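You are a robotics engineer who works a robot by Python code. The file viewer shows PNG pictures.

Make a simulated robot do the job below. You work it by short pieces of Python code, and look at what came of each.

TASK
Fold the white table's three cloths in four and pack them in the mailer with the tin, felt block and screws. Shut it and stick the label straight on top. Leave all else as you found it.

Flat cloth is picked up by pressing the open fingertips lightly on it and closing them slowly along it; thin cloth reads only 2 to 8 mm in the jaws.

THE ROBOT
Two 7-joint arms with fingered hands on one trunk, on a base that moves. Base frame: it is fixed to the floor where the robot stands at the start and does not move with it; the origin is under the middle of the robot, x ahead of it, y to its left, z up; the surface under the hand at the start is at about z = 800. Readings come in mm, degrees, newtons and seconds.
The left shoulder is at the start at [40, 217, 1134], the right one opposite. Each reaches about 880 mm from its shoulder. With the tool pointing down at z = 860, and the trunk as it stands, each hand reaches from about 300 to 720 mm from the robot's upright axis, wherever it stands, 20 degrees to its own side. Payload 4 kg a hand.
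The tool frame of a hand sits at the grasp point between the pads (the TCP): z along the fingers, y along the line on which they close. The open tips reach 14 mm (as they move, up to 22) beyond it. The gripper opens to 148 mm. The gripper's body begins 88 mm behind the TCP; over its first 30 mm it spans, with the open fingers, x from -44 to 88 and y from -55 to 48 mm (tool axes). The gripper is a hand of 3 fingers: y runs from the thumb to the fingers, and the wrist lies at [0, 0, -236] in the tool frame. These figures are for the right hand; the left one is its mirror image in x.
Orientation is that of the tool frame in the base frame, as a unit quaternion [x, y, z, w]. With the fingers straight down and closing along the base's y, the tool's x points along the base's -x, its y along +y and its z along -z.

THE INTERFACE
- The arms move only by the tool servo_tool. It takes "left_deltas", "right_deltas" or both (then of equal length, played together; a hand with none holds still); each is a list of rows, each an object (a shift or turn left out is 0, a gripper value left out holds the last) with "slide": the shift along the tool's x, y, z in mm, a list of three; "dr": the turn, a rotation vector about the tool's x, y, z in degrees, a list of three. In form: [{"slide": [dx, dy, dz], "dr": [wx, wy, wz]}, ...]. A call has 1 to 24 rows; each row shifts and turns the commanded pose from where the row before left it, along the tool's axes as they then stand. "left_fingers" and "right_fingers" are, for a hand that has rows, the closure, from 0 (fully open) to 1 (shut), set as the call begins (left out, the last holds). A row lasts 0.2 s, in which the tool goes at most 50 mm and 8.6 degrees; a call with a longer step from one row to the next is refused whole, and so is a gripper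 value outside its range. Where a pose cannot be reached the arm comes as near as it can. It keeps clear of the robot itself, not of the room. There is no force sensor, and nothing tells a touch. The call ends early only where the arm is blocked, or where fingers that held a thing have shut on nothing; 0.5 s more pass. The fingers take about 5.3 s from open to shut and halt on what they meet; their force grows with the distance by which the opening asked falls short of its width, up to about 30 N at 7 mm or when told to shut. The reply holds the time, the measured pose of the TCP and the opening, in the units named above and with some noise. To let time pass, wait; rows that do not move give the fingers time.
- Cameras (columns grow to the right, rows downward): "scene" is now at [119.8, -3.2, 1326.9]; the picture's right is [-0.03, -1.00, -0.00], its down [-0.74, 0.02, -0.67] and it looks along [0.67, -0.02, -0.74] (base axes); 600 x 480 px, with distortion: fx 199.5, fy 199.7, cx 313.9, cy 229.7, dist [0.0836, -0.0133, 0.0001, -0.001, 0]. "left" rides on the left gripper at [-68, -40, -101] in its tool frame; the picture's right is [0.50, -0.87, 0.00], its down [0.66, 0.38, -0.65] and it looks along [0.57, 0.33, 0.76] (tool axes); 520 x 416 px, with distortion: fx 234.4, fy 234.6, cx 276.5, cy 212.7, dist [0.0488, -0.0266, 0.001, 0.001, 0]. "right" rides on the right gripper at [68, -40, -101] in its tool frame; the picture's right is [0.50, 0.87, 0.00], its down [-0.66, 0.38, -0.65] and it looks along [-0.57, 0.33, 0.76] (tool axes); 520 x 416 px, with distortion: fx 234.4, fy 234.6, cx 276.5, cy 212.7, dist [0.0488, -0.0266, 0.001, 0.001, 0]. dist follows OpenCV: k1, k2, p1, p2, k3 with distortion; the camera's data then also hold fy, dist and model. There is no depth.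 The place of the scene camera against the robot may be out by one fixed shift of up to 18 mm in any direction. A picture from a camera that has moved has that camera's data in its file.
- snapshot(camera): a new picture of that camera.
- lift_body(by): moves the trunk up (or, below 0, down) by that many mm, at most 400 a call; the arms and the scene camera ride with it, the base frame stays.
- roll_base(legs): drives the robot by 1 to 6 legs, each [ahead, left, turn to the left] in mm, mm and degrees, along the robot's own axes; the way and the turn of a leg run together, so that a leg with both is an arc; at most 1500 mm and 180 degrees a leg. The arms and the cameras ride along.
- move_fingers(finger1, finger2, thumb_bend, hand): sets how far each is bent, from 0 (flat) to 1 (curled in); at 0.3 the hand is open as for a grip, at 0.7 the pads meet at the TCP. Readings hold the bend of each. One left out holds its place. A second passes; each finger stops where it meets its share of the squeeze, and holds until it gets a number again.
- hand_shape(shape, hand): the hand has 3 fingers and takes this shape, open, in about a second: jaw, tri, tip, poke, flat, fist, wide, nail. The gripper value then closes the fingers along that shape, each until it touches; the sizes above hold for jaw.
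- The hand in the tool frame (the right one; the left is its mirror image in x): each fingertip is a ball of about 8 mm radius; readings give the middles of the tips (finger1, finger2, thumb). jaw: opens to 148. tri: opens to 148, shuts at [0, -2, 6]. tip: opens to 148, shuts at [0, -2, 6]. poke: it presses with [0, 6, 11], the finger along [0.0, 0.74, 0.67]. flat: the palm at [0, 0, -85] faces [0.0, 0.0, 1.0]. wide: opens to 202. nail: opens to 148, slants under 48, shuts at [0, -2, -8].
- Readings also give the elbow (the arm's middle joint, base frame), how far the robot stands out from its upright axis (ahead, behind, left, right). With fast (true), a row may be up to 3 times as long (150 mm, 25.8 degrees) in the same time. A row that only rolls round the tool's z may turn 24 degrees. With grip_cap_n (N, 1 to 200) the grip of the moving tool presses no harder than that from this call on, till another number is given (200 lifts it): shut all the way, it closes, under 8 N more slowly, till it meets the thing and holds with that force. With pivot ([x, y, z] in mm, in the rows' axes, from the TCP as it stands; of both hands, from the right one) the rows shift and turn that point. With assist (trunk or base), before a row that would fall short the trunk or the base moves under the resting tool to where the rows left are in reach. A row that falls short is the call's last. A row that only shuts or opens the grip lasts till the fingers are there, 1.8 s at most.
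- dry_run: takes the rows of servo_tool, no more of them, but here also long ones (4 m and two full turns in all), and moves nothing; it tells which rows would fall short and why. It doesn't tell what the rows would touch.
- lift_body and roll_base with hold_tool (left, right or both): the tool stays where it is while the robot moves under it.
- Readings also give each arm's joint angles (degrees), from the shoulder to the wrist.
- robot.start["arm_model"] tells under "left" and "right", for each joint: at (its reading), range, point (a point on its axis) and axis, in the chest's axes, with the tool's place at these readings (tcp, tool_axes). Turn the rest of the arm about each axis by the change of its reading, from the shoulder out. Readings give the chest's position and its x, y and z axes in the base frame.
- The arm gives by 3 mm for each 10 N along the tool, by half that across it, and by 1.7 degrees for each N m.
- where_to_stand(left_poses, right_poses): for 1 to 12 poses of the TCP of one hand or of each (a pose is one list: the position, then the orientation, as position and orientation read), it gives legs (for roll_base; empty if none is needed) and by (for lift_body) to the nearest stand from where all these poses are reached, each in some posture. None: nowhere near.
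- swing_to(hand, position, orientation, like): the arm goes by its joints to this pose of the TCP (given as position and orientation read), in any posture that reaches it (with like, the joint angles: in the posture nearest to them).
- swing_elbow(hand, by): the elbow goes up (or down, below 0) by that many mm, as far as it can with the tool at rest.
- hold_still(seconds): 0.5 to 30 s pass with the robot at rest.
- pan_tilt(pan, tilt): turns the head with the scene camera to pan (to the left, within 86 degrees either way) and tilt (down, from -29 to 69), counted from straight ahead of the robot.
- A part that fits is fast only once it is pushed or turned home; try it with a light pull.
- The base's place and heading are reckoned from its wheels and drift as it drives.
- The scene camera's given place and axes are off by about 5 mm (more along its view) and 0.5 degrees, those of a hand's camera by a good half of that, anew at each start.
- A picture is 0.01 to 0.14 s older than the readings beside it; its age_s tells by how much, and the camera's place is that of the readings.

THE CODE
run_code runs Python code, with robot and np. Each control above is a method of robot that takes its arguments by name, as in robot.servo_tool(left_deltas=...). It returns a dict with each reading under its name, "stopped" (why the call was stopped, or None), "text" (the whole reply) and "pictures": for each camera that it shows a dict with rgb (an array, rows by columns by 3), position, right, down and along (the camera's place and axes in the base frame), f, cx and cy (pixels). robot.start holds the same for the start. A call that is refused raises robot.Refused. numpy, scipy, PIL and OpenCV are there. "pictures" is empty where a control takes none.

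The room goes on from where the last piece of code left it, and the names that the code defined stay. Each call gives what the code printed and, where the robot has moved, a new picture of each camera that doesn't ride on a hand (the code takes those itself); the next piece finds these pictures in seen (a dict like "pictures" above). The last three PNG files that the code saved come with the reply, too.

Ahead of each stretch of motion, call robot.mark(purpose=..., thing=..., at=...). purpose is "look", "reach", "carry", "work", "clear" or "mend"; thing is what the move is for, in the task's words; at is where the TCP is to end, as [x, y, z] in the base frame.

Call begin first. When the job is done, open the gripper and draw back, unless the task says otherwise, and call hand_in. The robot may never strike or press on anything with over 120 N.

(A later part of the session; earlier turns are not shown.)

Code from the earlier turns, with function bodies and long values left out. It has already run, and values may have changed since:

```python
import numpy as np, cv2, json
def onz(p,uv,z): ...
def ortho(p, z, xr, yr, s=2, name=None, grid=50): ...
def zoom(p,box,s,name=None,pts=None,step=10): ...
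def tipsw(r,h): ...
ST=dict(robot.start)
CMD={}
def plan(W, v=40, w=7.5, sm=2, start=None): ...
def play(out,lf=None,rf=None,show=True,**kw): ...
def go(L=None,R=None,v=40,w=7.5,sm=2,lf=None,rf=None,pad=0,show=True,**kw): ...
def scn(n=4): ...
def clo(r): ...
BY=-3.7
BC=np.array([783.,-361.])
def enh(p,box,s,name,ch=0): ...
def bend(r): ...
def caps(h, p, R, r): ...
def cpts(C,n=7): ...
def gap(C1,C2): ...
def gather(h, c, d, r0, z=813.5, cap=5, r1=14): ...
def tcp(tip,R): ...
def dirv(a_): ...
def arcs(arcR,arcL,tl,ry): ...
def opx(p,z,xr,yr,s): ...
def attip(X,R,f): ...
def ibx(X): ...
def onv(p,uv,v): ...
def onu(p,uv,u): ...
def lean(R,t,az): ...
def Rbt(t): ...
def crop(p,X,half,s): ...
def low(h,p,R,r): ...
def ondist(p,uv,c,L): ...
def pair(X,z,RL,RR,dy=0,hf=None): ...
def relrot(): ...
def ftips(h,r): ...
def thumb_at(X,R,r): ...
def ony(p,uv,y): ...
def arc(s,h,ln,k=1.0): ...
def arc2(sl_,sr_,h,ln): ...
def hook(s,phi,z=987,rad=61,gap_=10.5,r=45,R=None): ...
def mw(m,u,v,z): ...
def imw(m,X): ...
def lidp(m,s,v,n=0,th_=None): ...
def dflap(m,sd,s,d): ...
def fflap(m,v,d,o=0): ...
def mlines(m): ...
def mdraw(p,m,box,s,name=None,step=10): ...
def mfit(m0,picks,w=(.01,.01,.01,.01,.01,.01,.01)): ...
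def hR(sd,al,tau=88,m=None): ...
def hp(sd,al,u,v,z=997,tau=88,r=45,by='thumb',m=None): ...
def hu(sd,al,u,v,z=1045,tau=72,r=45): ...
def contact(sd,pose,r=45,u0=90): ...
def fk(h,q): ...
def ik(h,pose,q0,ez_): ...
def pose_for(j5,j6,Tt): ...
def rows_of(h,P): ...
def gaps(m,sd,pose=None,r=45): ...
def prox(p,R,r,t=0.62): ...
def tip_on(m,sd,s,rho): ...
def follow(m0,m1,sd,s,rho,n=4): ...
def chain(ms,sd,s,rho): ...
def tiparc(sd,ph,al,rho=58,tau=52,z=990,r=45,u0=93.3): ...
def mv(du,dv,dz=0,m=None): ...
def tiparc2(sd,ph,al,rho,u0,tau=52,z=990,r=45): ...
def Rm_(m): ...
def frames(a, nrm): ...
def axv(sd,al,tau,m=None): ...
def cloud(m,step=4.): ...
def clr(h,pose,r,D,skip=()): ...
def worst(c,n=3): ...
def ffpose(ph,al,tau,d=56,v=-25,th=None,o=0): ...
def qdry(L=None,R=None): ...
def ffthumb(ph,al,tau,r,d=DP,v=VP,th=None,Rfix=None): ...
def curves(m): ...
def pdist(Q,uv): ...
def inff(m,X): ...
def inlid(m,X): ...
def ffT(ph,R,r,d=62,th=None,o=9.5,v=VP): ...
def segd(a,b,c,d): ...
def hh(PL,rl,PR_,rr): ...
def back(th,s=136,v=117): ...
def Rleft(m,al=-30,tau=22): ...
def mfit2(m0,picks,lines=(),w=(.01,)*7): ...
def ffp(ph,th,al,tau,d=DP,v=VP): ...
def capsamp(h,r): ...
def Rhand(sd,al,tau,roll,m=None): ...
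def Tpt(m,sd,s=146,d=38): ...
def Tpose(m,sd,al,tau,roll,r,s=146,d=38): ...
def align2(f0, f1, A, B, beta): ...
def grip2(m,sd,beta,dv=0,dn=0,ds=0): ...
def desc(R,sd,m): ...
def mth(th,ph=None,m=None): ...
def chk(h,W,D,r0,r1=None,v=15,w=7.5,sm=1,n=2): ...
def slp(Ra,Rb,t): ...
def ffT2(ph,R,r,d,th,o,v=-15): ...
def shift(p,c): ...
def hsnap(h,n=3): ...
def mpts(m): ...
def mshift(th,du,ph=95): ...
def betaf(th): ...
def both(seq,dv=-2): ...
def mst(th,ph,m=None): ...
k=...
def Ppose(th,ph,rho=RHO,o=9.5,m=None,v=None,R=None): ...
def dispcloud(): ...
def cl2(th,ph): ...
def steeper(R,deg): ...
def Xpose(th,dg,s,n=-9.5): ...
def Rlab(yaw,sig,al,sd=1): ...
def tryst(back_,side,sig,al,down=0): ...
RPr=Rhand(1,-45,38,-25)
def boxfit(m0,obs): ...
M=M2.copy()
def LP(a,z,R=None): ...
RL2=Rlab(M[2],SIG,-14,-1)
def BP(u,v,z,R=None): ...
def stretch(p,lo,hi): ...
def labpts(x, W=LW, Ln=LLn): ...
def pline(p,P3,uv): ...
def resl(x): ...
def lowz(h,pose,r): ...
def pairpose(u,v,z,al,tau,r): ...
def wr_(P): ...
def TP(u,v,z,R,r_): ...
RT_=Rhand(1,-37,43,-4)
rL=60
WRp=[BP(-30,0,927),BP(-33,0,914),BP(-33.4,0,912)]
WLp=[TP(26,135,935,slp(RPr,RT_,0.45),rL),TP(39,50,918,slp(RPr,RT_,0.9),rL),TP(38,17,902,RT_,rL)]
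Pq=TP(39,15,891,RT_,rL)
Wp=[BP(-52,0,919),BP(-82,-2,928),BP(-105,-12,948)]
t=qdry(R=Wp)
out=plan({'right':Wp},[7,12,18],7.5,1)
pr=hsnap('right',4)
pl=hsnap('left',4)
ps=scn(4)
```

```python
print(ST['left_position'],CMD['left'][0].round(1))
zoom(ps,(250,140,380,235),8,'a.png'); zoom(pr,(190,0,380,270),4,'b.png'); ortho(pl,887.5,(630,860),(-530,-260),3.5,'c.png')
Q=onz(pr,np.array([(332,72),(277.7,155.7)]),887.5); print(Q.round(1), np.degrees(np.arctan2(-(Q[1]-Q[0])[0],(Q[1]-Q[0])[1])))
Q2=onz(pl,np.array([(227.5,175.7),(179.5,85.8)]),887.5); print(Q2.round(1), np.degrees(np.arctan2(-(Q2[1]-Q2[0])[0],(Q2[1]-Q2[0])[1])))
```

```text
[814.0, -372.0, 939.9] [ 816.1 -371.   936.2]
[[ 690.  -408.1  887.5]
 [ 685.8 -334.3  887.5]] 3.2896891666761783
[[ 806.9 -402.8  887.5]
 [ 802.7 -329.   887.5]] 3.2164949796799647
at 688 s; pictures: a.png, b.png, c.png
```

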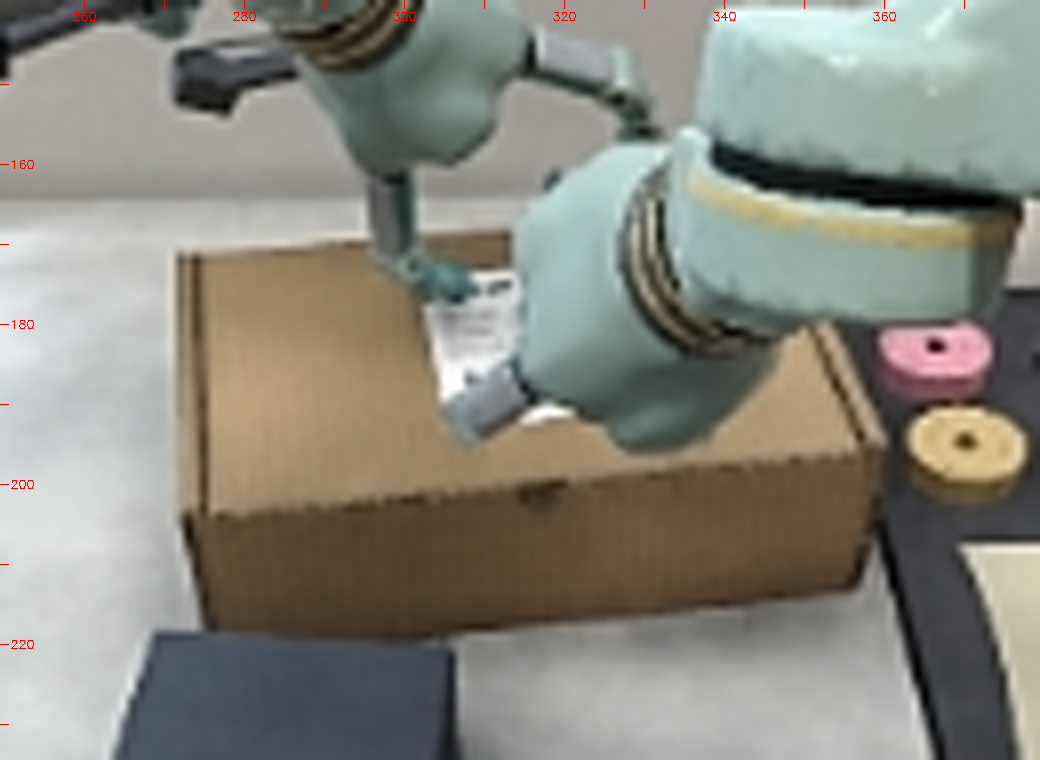

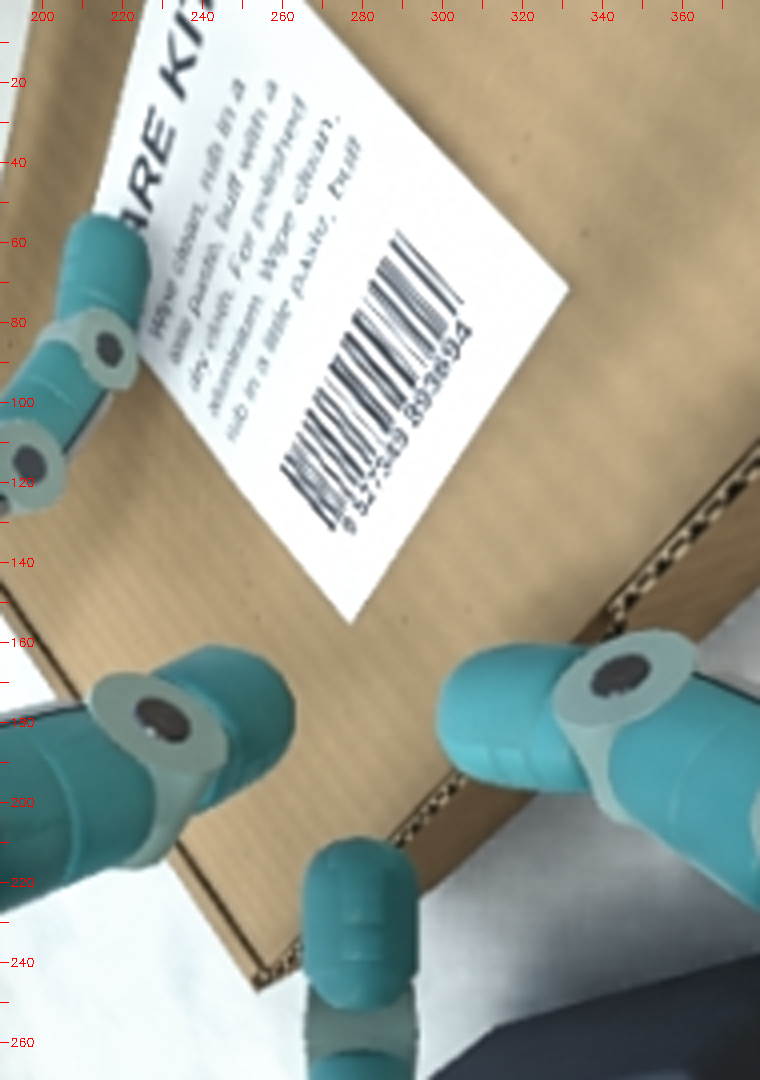

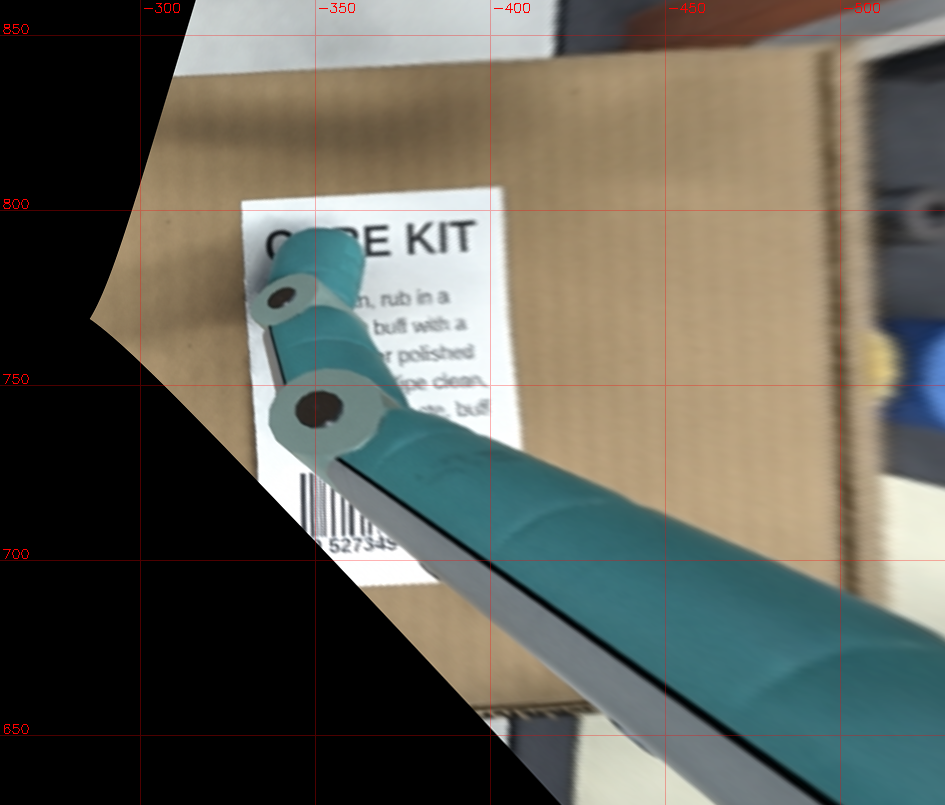

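```python
print(BC,BY)
M_prev=M.copy(); M=M.copy(); M[:3]=[747.3,-369.5,3.0]
print(imw(M,CMD['left'][0]+CMD['left'][1].apply(ftips('left',rL)[0])).round(1))
RTb=Rhand(1,-31,43,-4)
WLp=[TP(30,22,892,slp(RT_,RTb,0.12),rL),TP(-8,20,892,slp(RT_,RTb,0.55),rL),TP(-45,19,892,RTb,rL)]
p0=CMD['right'][0]
WRp=[(p0+[-12,-14,14],RL2),(p0+[-42,-62,55],RL2),(p0+[-60,-112,80],RL2)]
t=qdry(L=WLp,R=WRp); print(t); assert 'fall short' not in t
print(qdry(L=WLp+[TP(-45,-18,892,RTb,rL),TP(45,-18,892,RTb,rL)]))
out=plan({'left':WLp,'right':WRp},[14,17,14],7.5,1)
for a,b in zip(out['left'],out['right']):
    print(imw(M,a[0]+a[1].apply(ftips('left',rL)[0])).round(1),hh(a,rL,b,82),min(lowz('right',b,82)))
```

```text
[ 783. -361.] -3.7
[ 40.9  23.6 891. ]
every row is in reach
every row is in reach
[ 37.6  23.1 891.3] (16.3, 9, 8) 901.8
[ 30.9  22.2 891.9] (20.0, 9, 8) 910.4
[ 22.3  21.6 892. ] (25.6, 9, 8) 919.9
[ 13.   21.1 892. ] (33.2, 9, 8) 929.9
[  3.8  20.6 892. ] (42.2, 9, 8) 939.8
[ -5.3  20.2 892. ] (52.3, 9, 8) 949.6
[-14.3  19.8 892. ] (62.3, 9, 8) 956.8
[-23.1  19.6 892. ] (72.5, 9, 8) 962.8
[-31.8  19.4 892. ] (83.1, 9, 8) 968.7
[-40.6  19.1 892. ] (83.2, 9, 5) 974.6
[-45.  19. 892.] (83.6, 9, 5) 977.6
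at 688 s; pictures: scene
```

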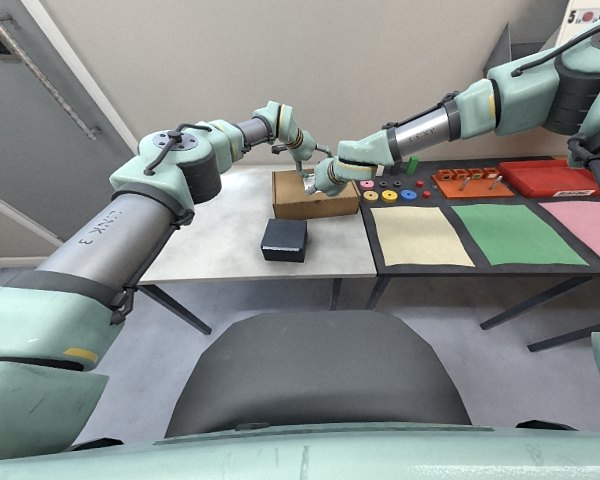

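```python
WLp=[TP(34,23,892,slp(RT_,RTb,0.08),rL),TP(25,22,892,slp(RT_,RTb,0.2),rL),TP(14,21,892,slp(RT_,RTb,0.33),rL)]
t=qdry(L=WLp,R=WRp); print(t); assert 'fall short' not in t
robot.mark(purpose='work',thing='label',at=[float(a) for a in TP(-45,19,892,RTb,rL)[0].round(0)])
r=go(L=WLp,R=WRp,v=[16,28,24],sm=1,rf=0.0)
print(imw(M,tipsw(ST,'left')).round(1),ST['left_fingertips'])
pr=hsnap('right',4); pl=hsnap('left',4); ps=scn(4)
ortho(pl,887.5,(630,860),(-530,-260),3.5,'a.png'); zoom(pr,(0,0,520,416),2,'b.png',step=20); mdraw(ps,M,(250,140,380,235),8,'c.png')
```

```text
every row is in reach
t=690.1 left p=[788.4, -373.5, 939.6] err=[-2.3 -0.   2.4] ang=0.2 w=103.9 bend=[0.42, 0.42, 0.42] q=[94.9, 7.5, -107.9, 53.0, -101.4, 43.9, 65.4] el=[442.0, -102.0, 1160.0]
t=690.1 right p=[576.7, -484.3, 1031.4] err=[-0.8  0.   0.5] ang=0.2 w=146.6 bend=[0.3, 0.3, 0.31] q=[126.1, 41.0, -125.8, 122.4, -132.6, 51.3, 75.0] el=[282.0, -766.0, 1296.0]
[[ 11.   21.  895. ]
 [ 27.9 -63.  952.8]
 [ 93.8  15.7 958.3]] [[-51.6, 30.5, 5.3], [51.8, 29.1, 6.7], [0.5, -59.9, 6.1]]
at 690 s; pictures: scene, a.png, b.png, c.png
```

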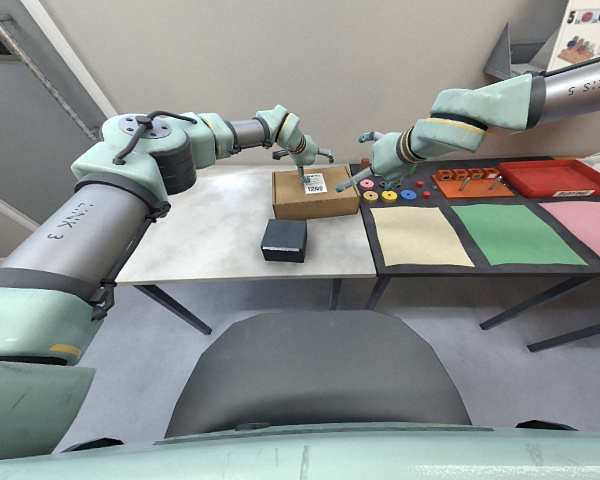

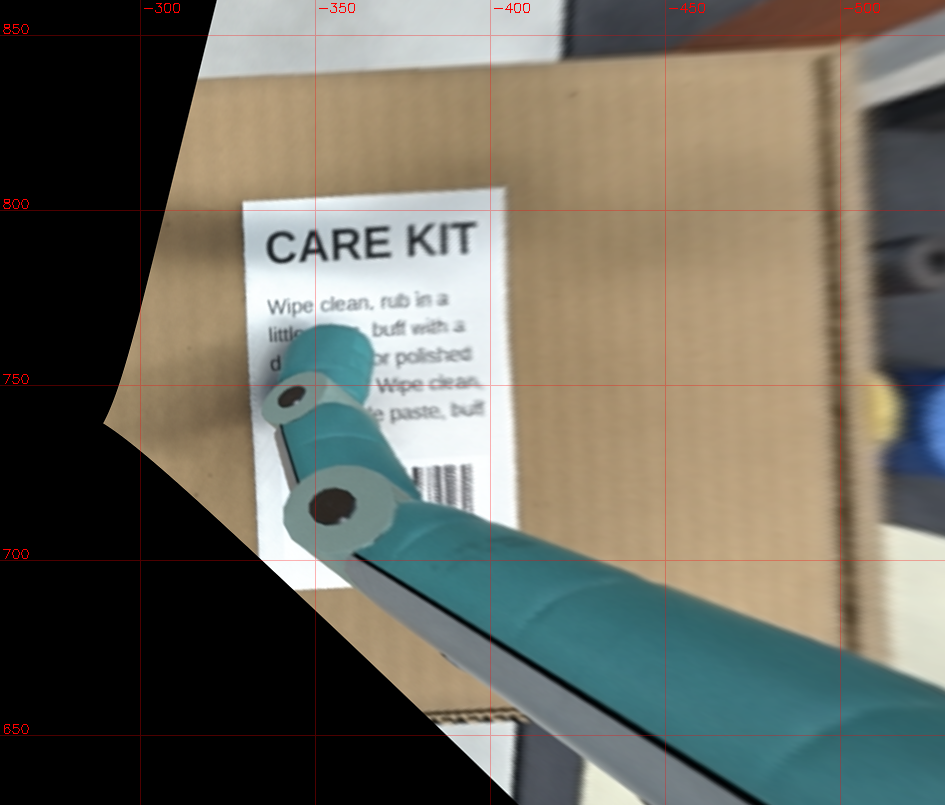

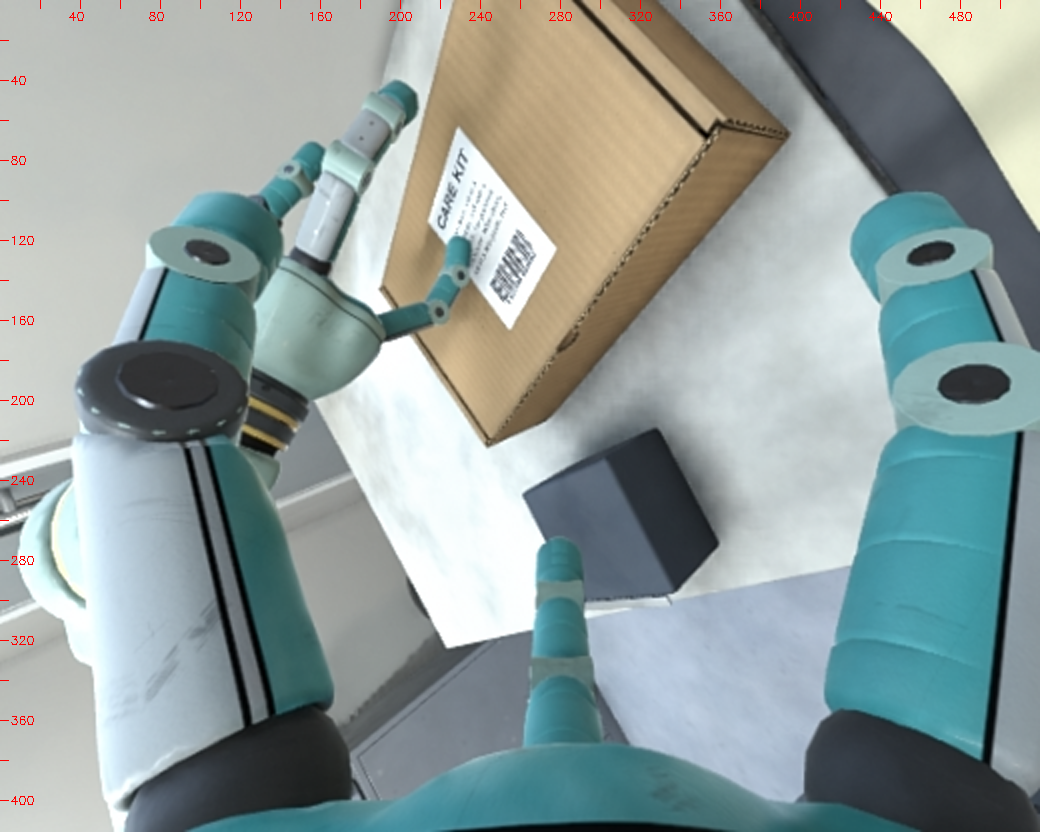

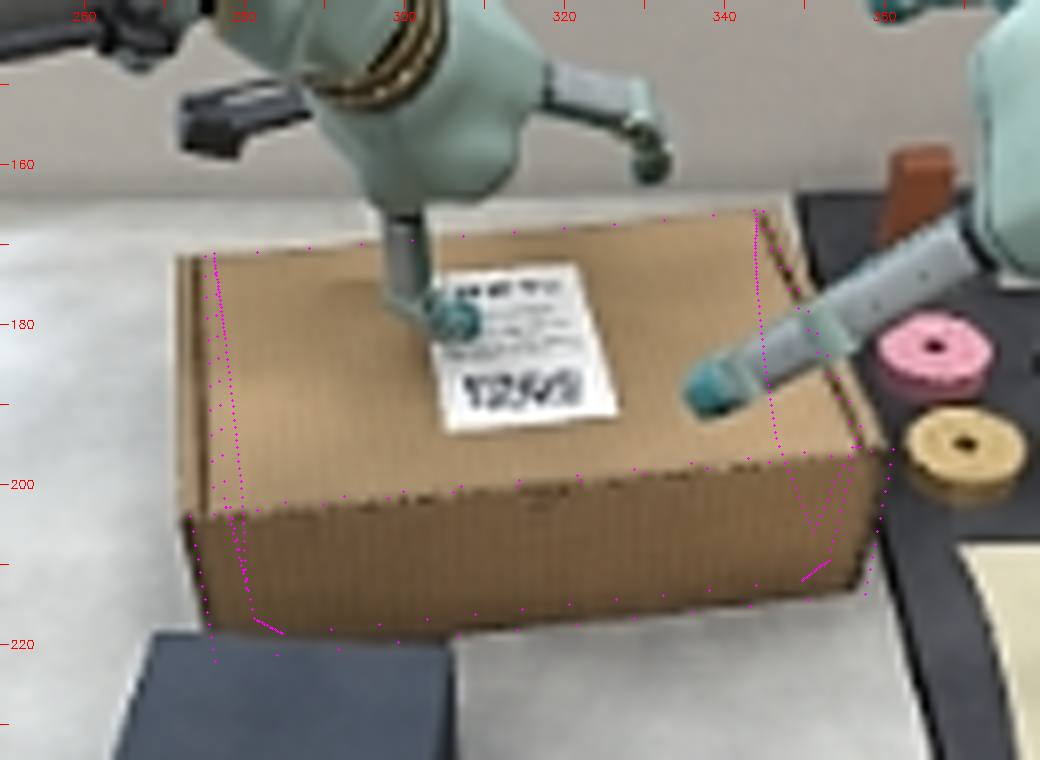

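```python
WLp=[TP(-42,20,891.7,RTb,rL),TP(-42,-17,891.7,RTb,rL)]
t=qdry(L=WLp); print(t); assert 'fall short' not in t
robot.mark(purpose='work',thing='label',at=[float(a) for a in WLp[-1][0].round(0)])
r=go(L=WLp,v=9,sm=1)
print(imw(M,tipsw(ST,'left')).round(1),ST['left_fingertips'])
pr=hsnap('right',4); pl=hsnap('left',4); ps=scn(4)
ortho(pl,887.5,(630,860),(-530,-260),3.5,'a.png'); zoom(pr,(170,0,410,240),4,'b.png',step=20); mdraw(ps,M,(250,140,380,235),8,'c.png')
```

```text
every row is in reach
t=693.1 left p=[736.5, -411.7, 937.5] err=[-2.8 -0.7  0.6] ang=0.3 w=104.6 bend=[0.42, 0.42, 0.42] q=[100.3, 5.4, -115.0, 69.0, -119.3, 46.6, 98.9] el=[438.0, -113.0, 1191.0]
[[-45.  -17.9 892.7]
 [-19.8 -99.5 950.5]
 [ 37.4 -14.4 956.2]] [[-51.3, 30.3, 6.0], [51.8, 29.1, 6.7], [0.5, -59.9, 6.1]]
at 693 s; pictures: scene, a.png, b.png, c.png
```

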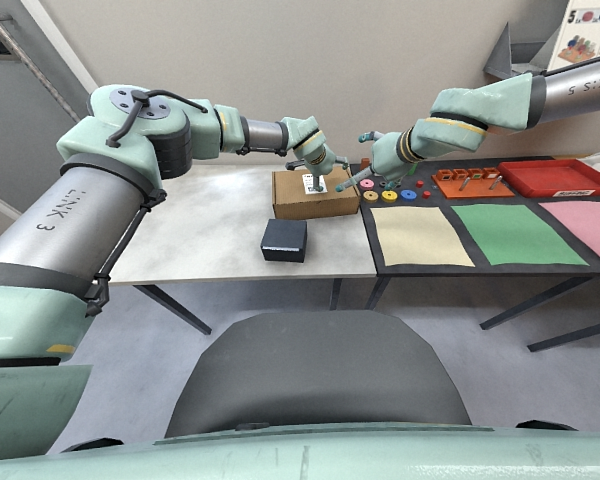

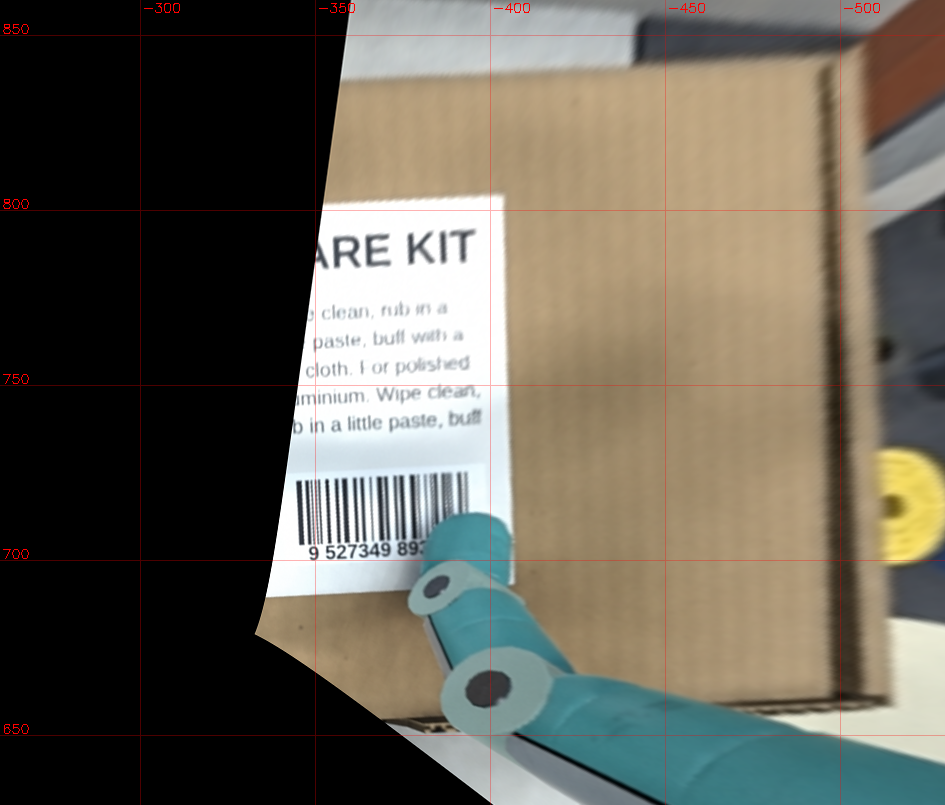

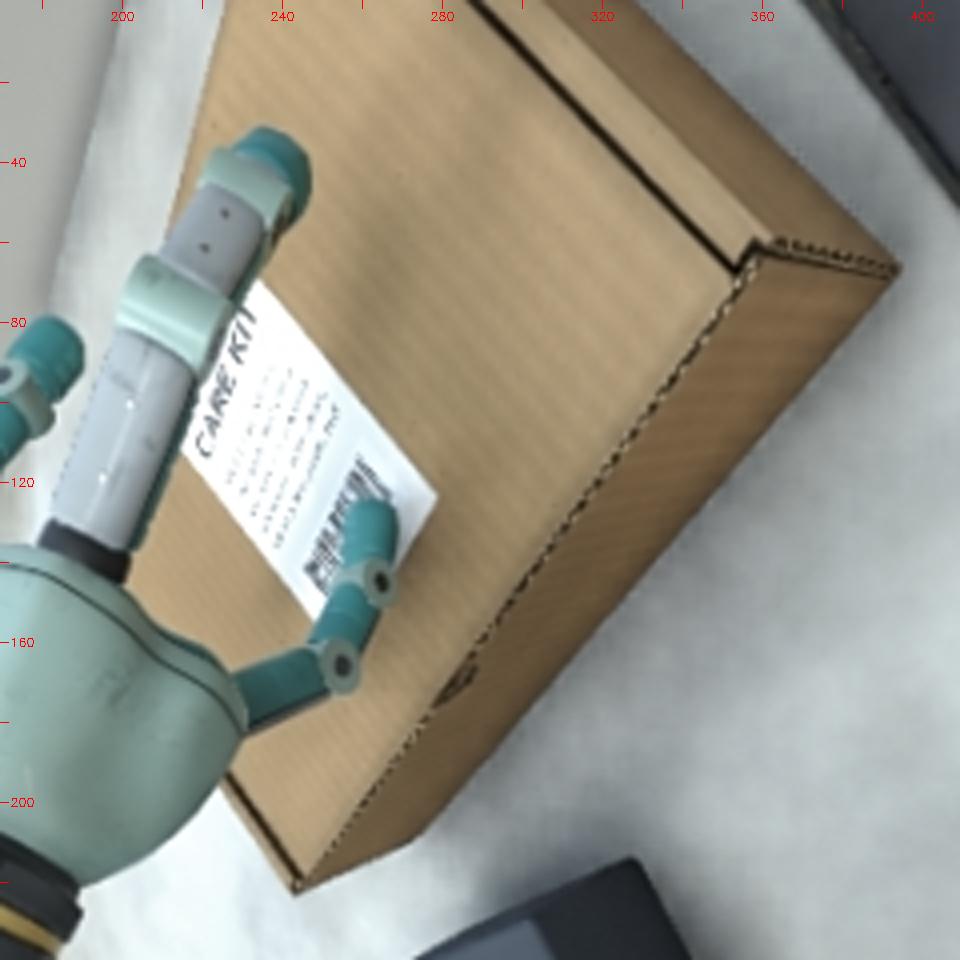

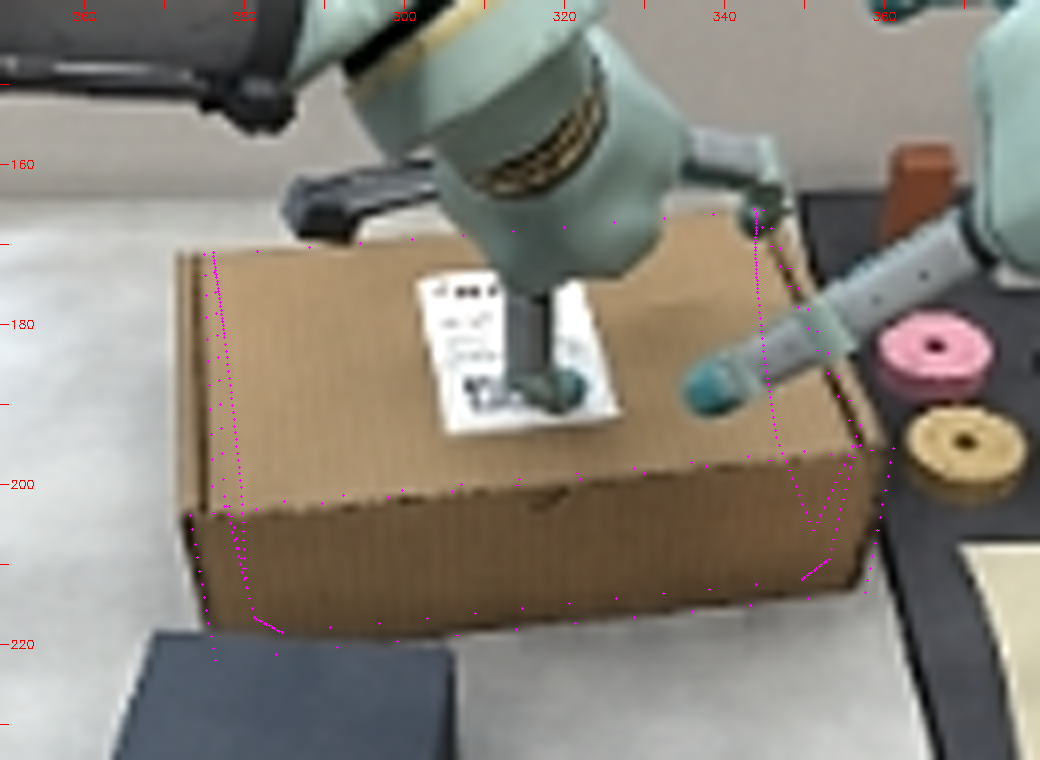

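```python
zoom(pr,(310,30,400,110),11,'a.png'); zoom(pl,(0,0,520,416),2,'b.png',step=20); zoom(pr,(220,150,310,235),11,'c.png')
```

```text
at 693 s; pictures: a.png, b.png, c.png
```

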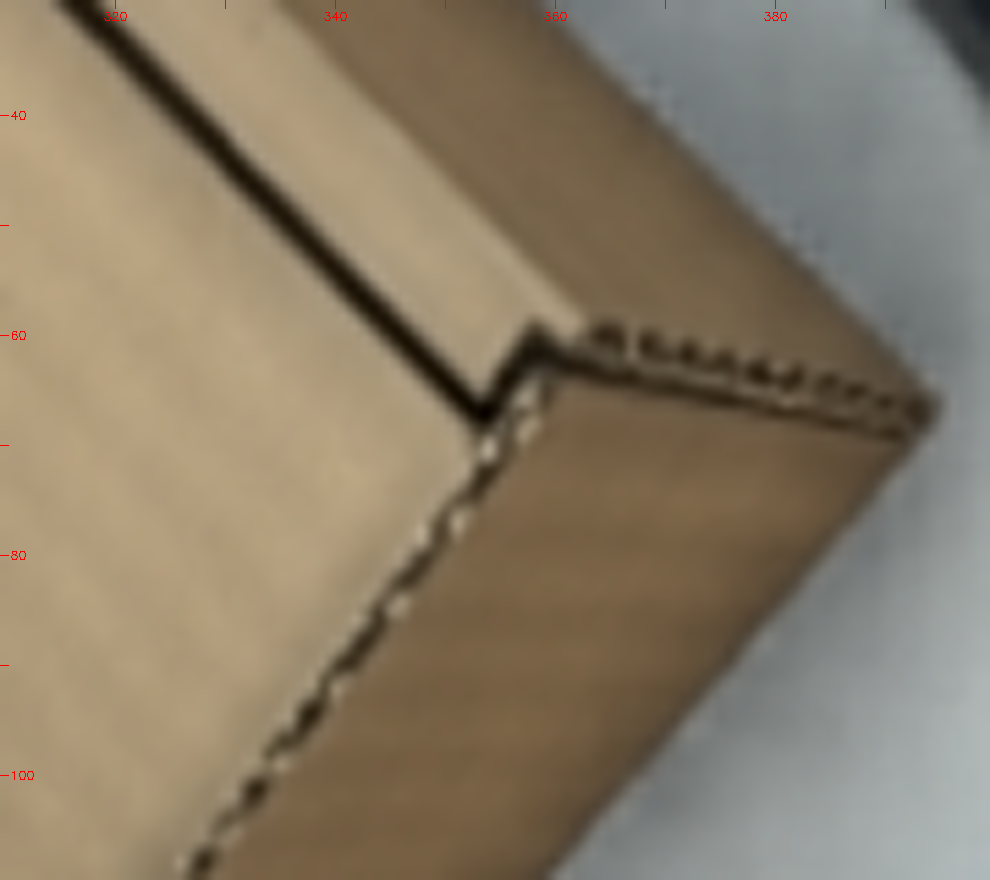

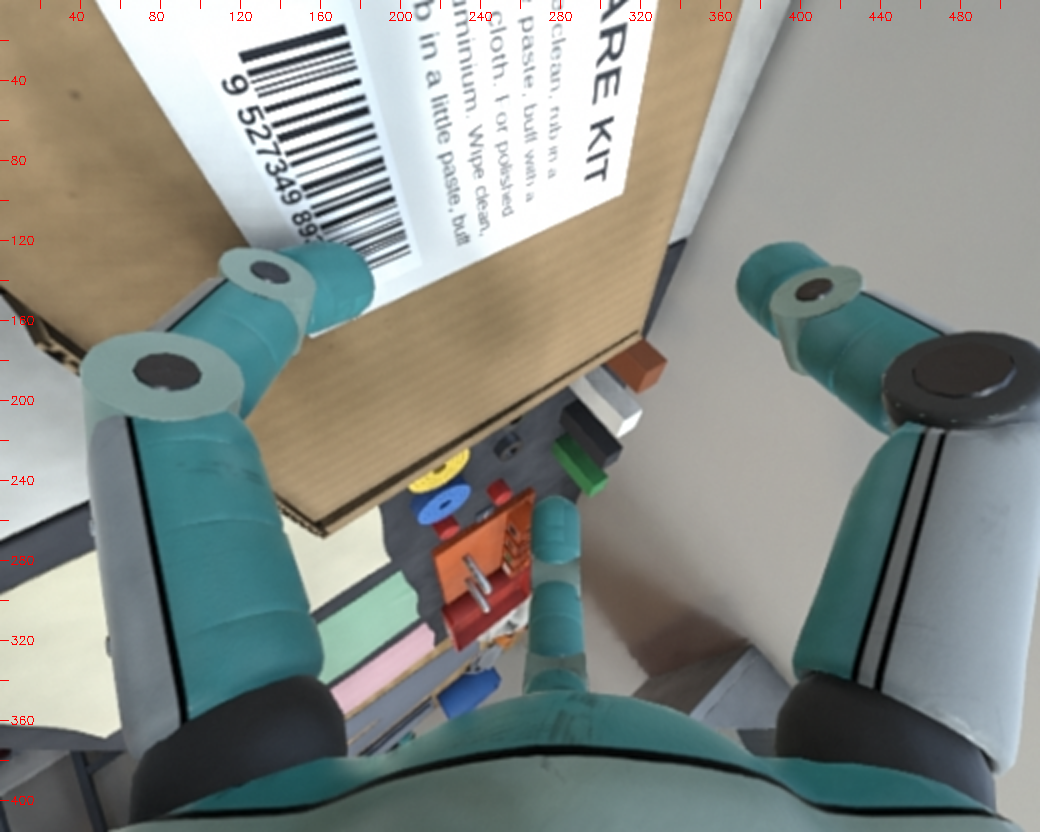

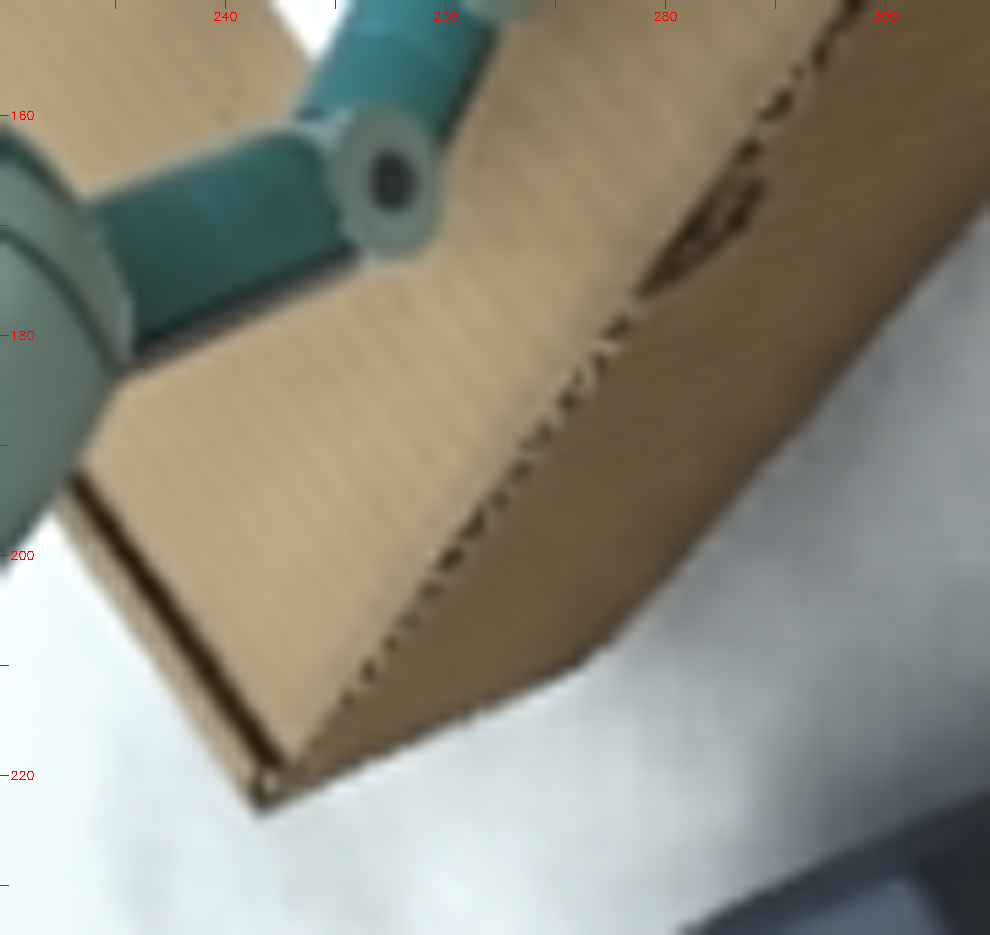

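```python
WLp=[TP(-33,-16,889.5,RTb,rL)]
robot.mark(purpose='work',thing='label',at=[float(a) for a in TP(45,-17,891,RTb,rL)[0].round(0)])
r=go(L=WLp,v=5,sm=1)
print(imw(M,tipsw(ST,'left')).round(1),ST['left_fingertips'])
pr=hsnap('right',4); pl=hsnap('left',4)
zoom(pr,(310,30,400,110),11,'a.png'); zoom(pl,(0,0,520,416),2,'b.png',step=20)
```

```text
t=694.3 left p=[744.5, -410.3, 936.3] err=[-3.8 -0.8  1.6] ang=0.4 w=103.6 bend=[0.42, 0.42, 0.42] q=[99.5, 5.0, -114.5, 66.2, -117.2, 46.1, 95.7] el=[439.0, -116.0, 1186.0]
[[-36.5 -16.6 892.2]
 [-11.7 -98.6 949.3]
 [ 45.5 -13.4 955. ]] [[-51.1, 29.5, 5.7], [51.8, 29.1, 6.7], [0.5, -59.9, 6.1]]
at 694 s; pictures: scene, a.png, b.png
```

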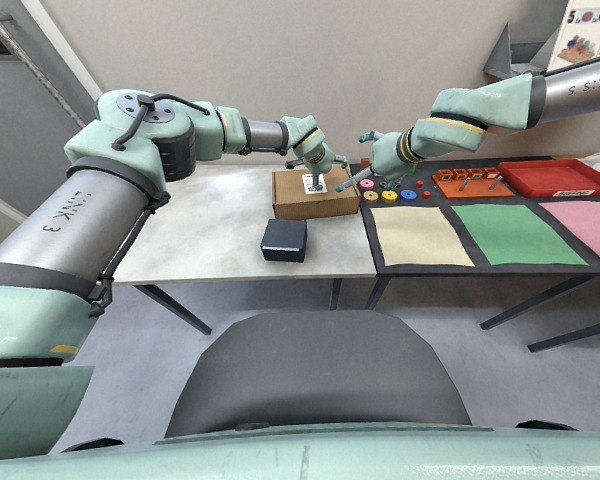

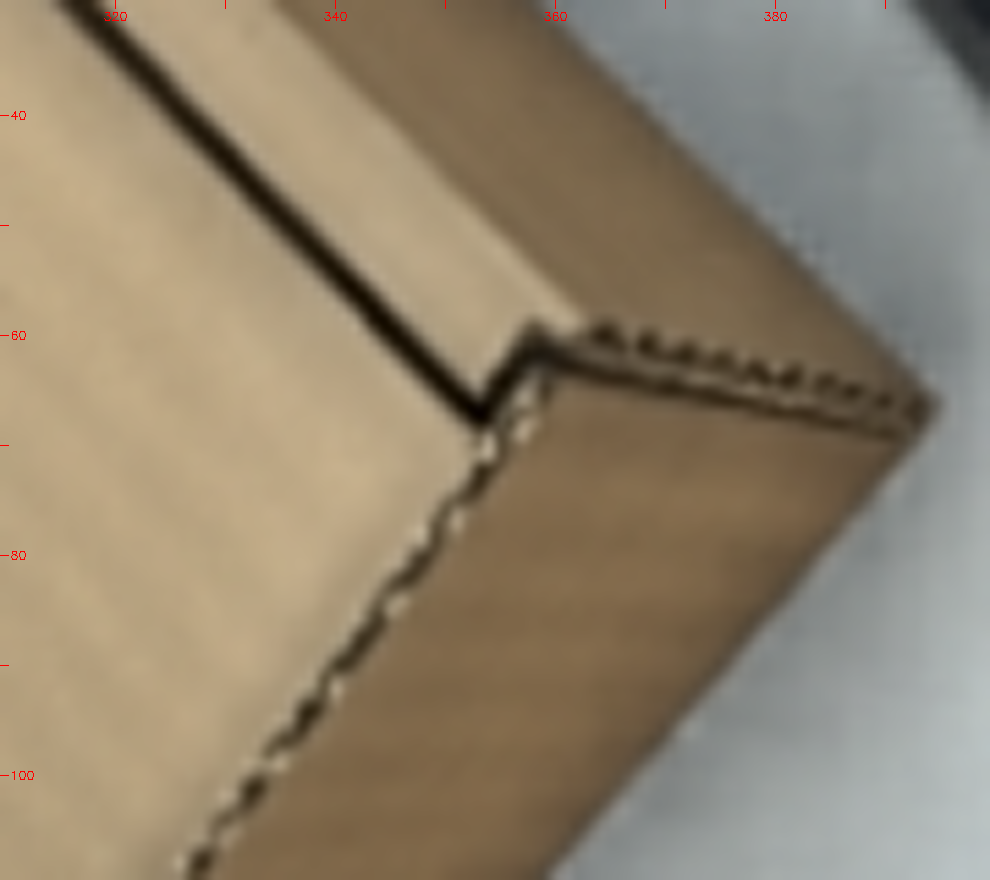

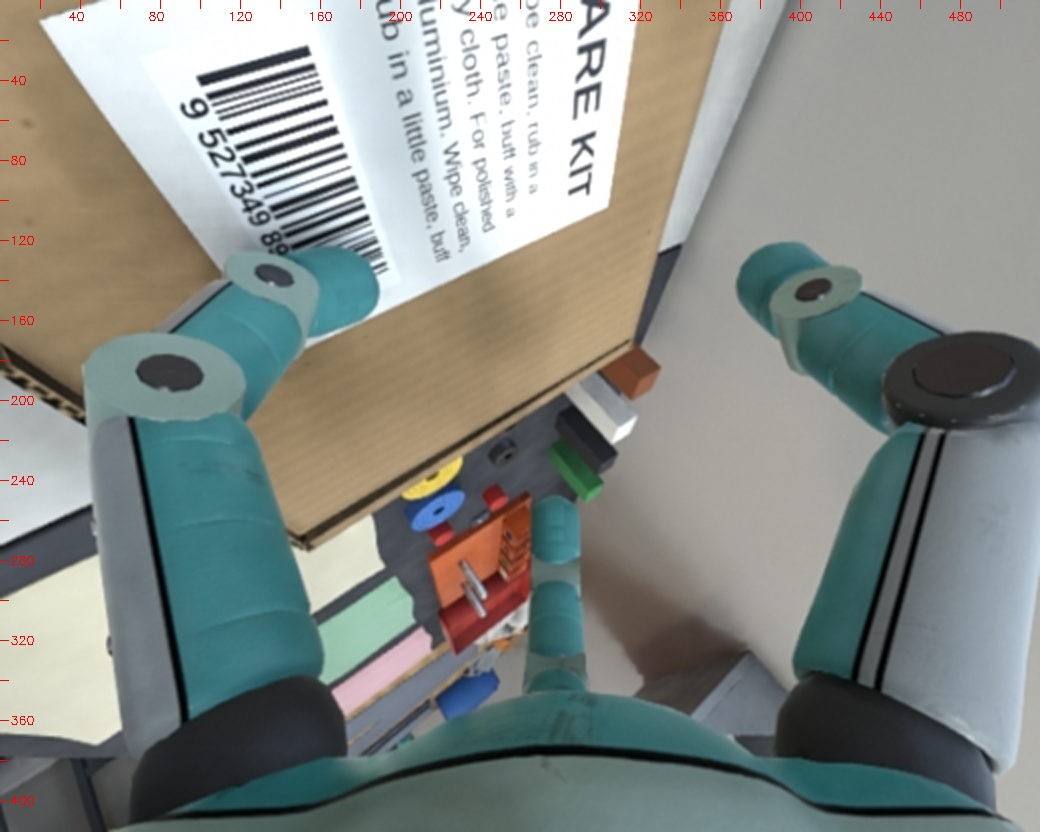

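```python
WLp=[TP(0,-16,890.0,RTb,rL),TP(46,-16,890.8,RTb,rL)]
t=qdry(L=WLp); print(t); assert 'fall short' not in t
r=go(L=WLp,v=8,sm=1)
print(imw(M,tipsw(ST,'left')).round(1),ST['left_fingertips'])
pr=hsnap('right',4); pl=hsnap('left',4); ps=scn(4)
ortho(pl,885.5,(630,860),(-530,-260),3.5,'a.png'); zoom(pr,(170,0,410,240),4,'b.png',step=20); mdraw(ps,M,(250,140,380,235),8,'c.png')
```

```text
every row is in reach
t=697.1 left p=[824.4, -405.4, 938.2] err=[-2.7 -0.   2.2] ang=0.4 w=103.9 bend=[0.42, 0.42, 0.42] q=[88.6, -13.9, -100.3, 8.3, -91.5, 51.8, 38.5] el=[416.0, -236.0, 1124.0]
[[ 43.5 -15.9 894.2]
 [ 68.3 -97.8 951.3]
 [125.5 -12.7 956.7]] [[-51.1, 29.5, 5.7], [51.8, 29.1, 6.7], [0.5, -59.9, 6.1]]
at 697 s; pictures: scene, a.png, b.png, c.png
```

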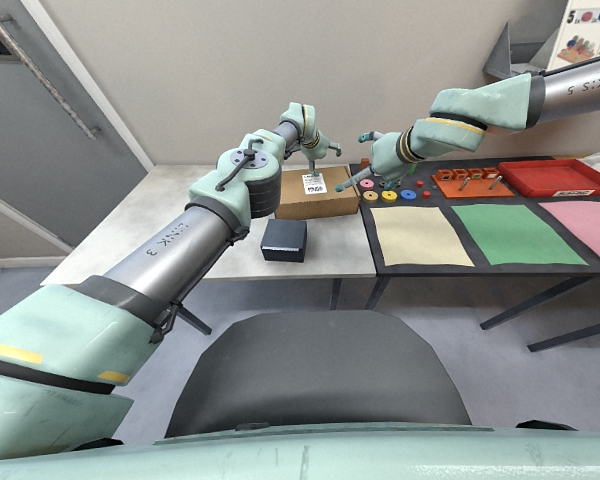

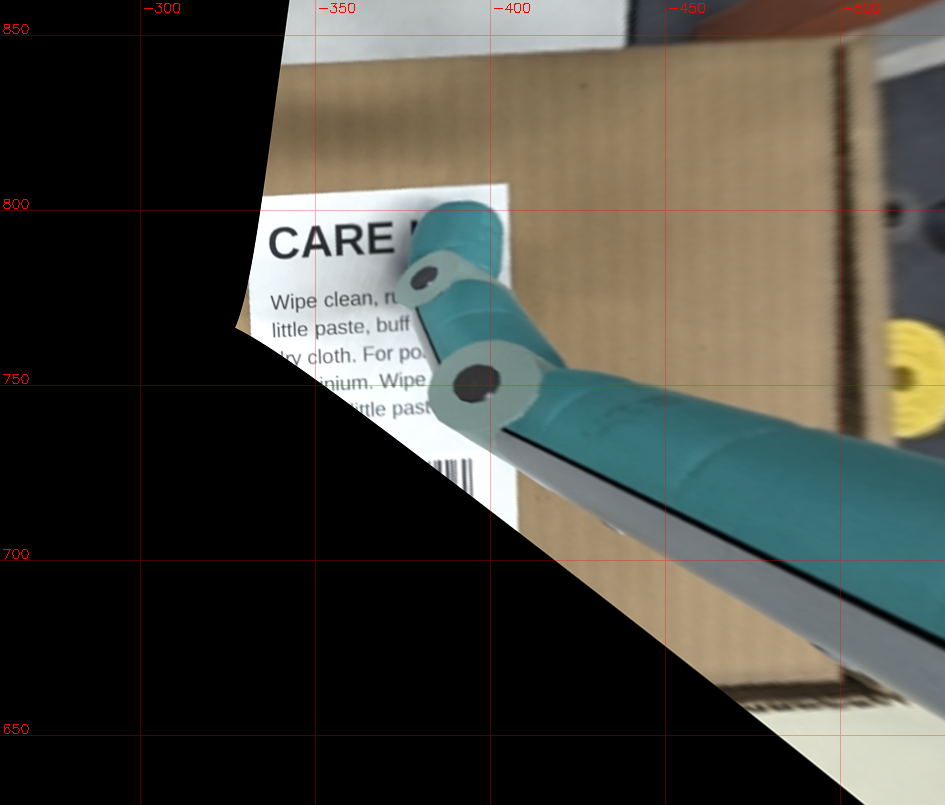

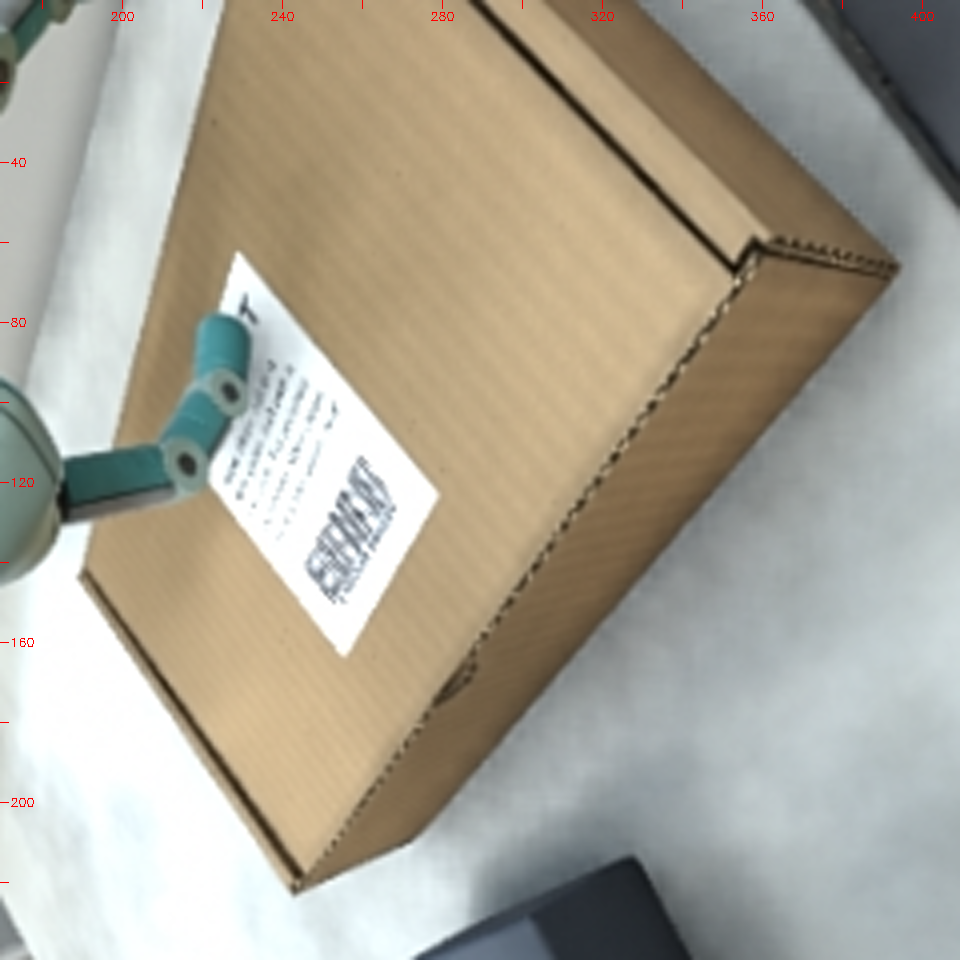

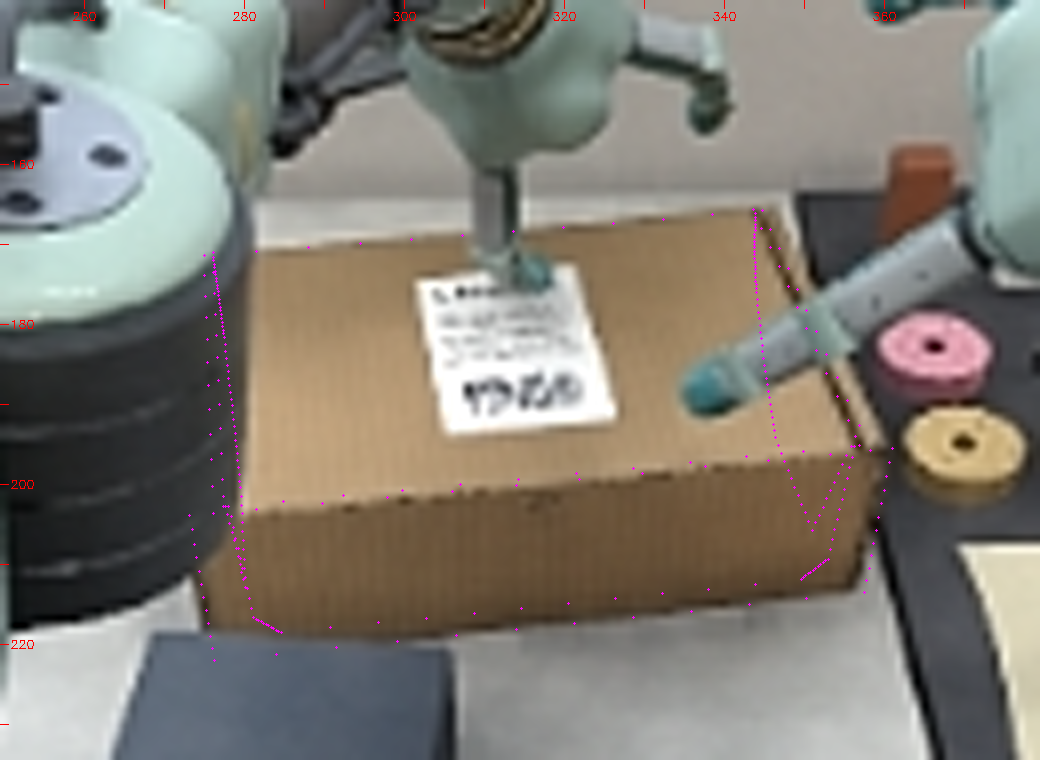

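```python
p0=CMD['left'][0]
WLp=[(p0+[-6,3,12],RTb),(p0+[-36,24,44],RTb)]
WL2=[(np.array([690.,-260,1025]),RTb),(np.array([610.,-130,1035]),RTb)]
t=qdry(L=WLp+WL2); print(t); assert 'fall short' not in t
out=plan({'left':WLp+WL2},[8,20,34,34],7.5,1)['left']
k=next(i for i,a in enumerate(out) if a[0][2]-p0[2]>32)+1
print(len(out),k,min(hh(a,82,CMD['right'],82)[0] for a in out))
robot.mark(purpose='clear',thing='label',at=[610.,-130.,1035.])
r=play({'left':out[:k]},show=False)
assert not r.get('stopped'),r['stopped']
r=play({'left':out[k:]},lf=0.0)
pr=hsnap('right',4); pl=hsnap('left',4); ps=scn(4)
ortho(pr,885.5,(630,870),(-540,-200),3,'a.png'); zoom(pl,(0,0,520,416),2,'b.png',step=20); zoom(ps,(230,130,410,280),6,'c.png')
```

```text
left hand would fall short: row 1, 2, 3, 4 (row 1: joint 4 at its end (1 is at the shoulder); short by 4.0 mm and 0.0 degrees; another posture of the arm reaches the last pose; with assist the robot looks for a place from which th
Traceback (most recent call last):
  File "code322", line 4, in <module>
    t=qdry(L=WLp+WL2); print(t); assert 'fall short' not in t
                                        ^^^^^^^^^^^^^^^^^^^^^
AssertionError
at 697 s; pictures: scene
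```

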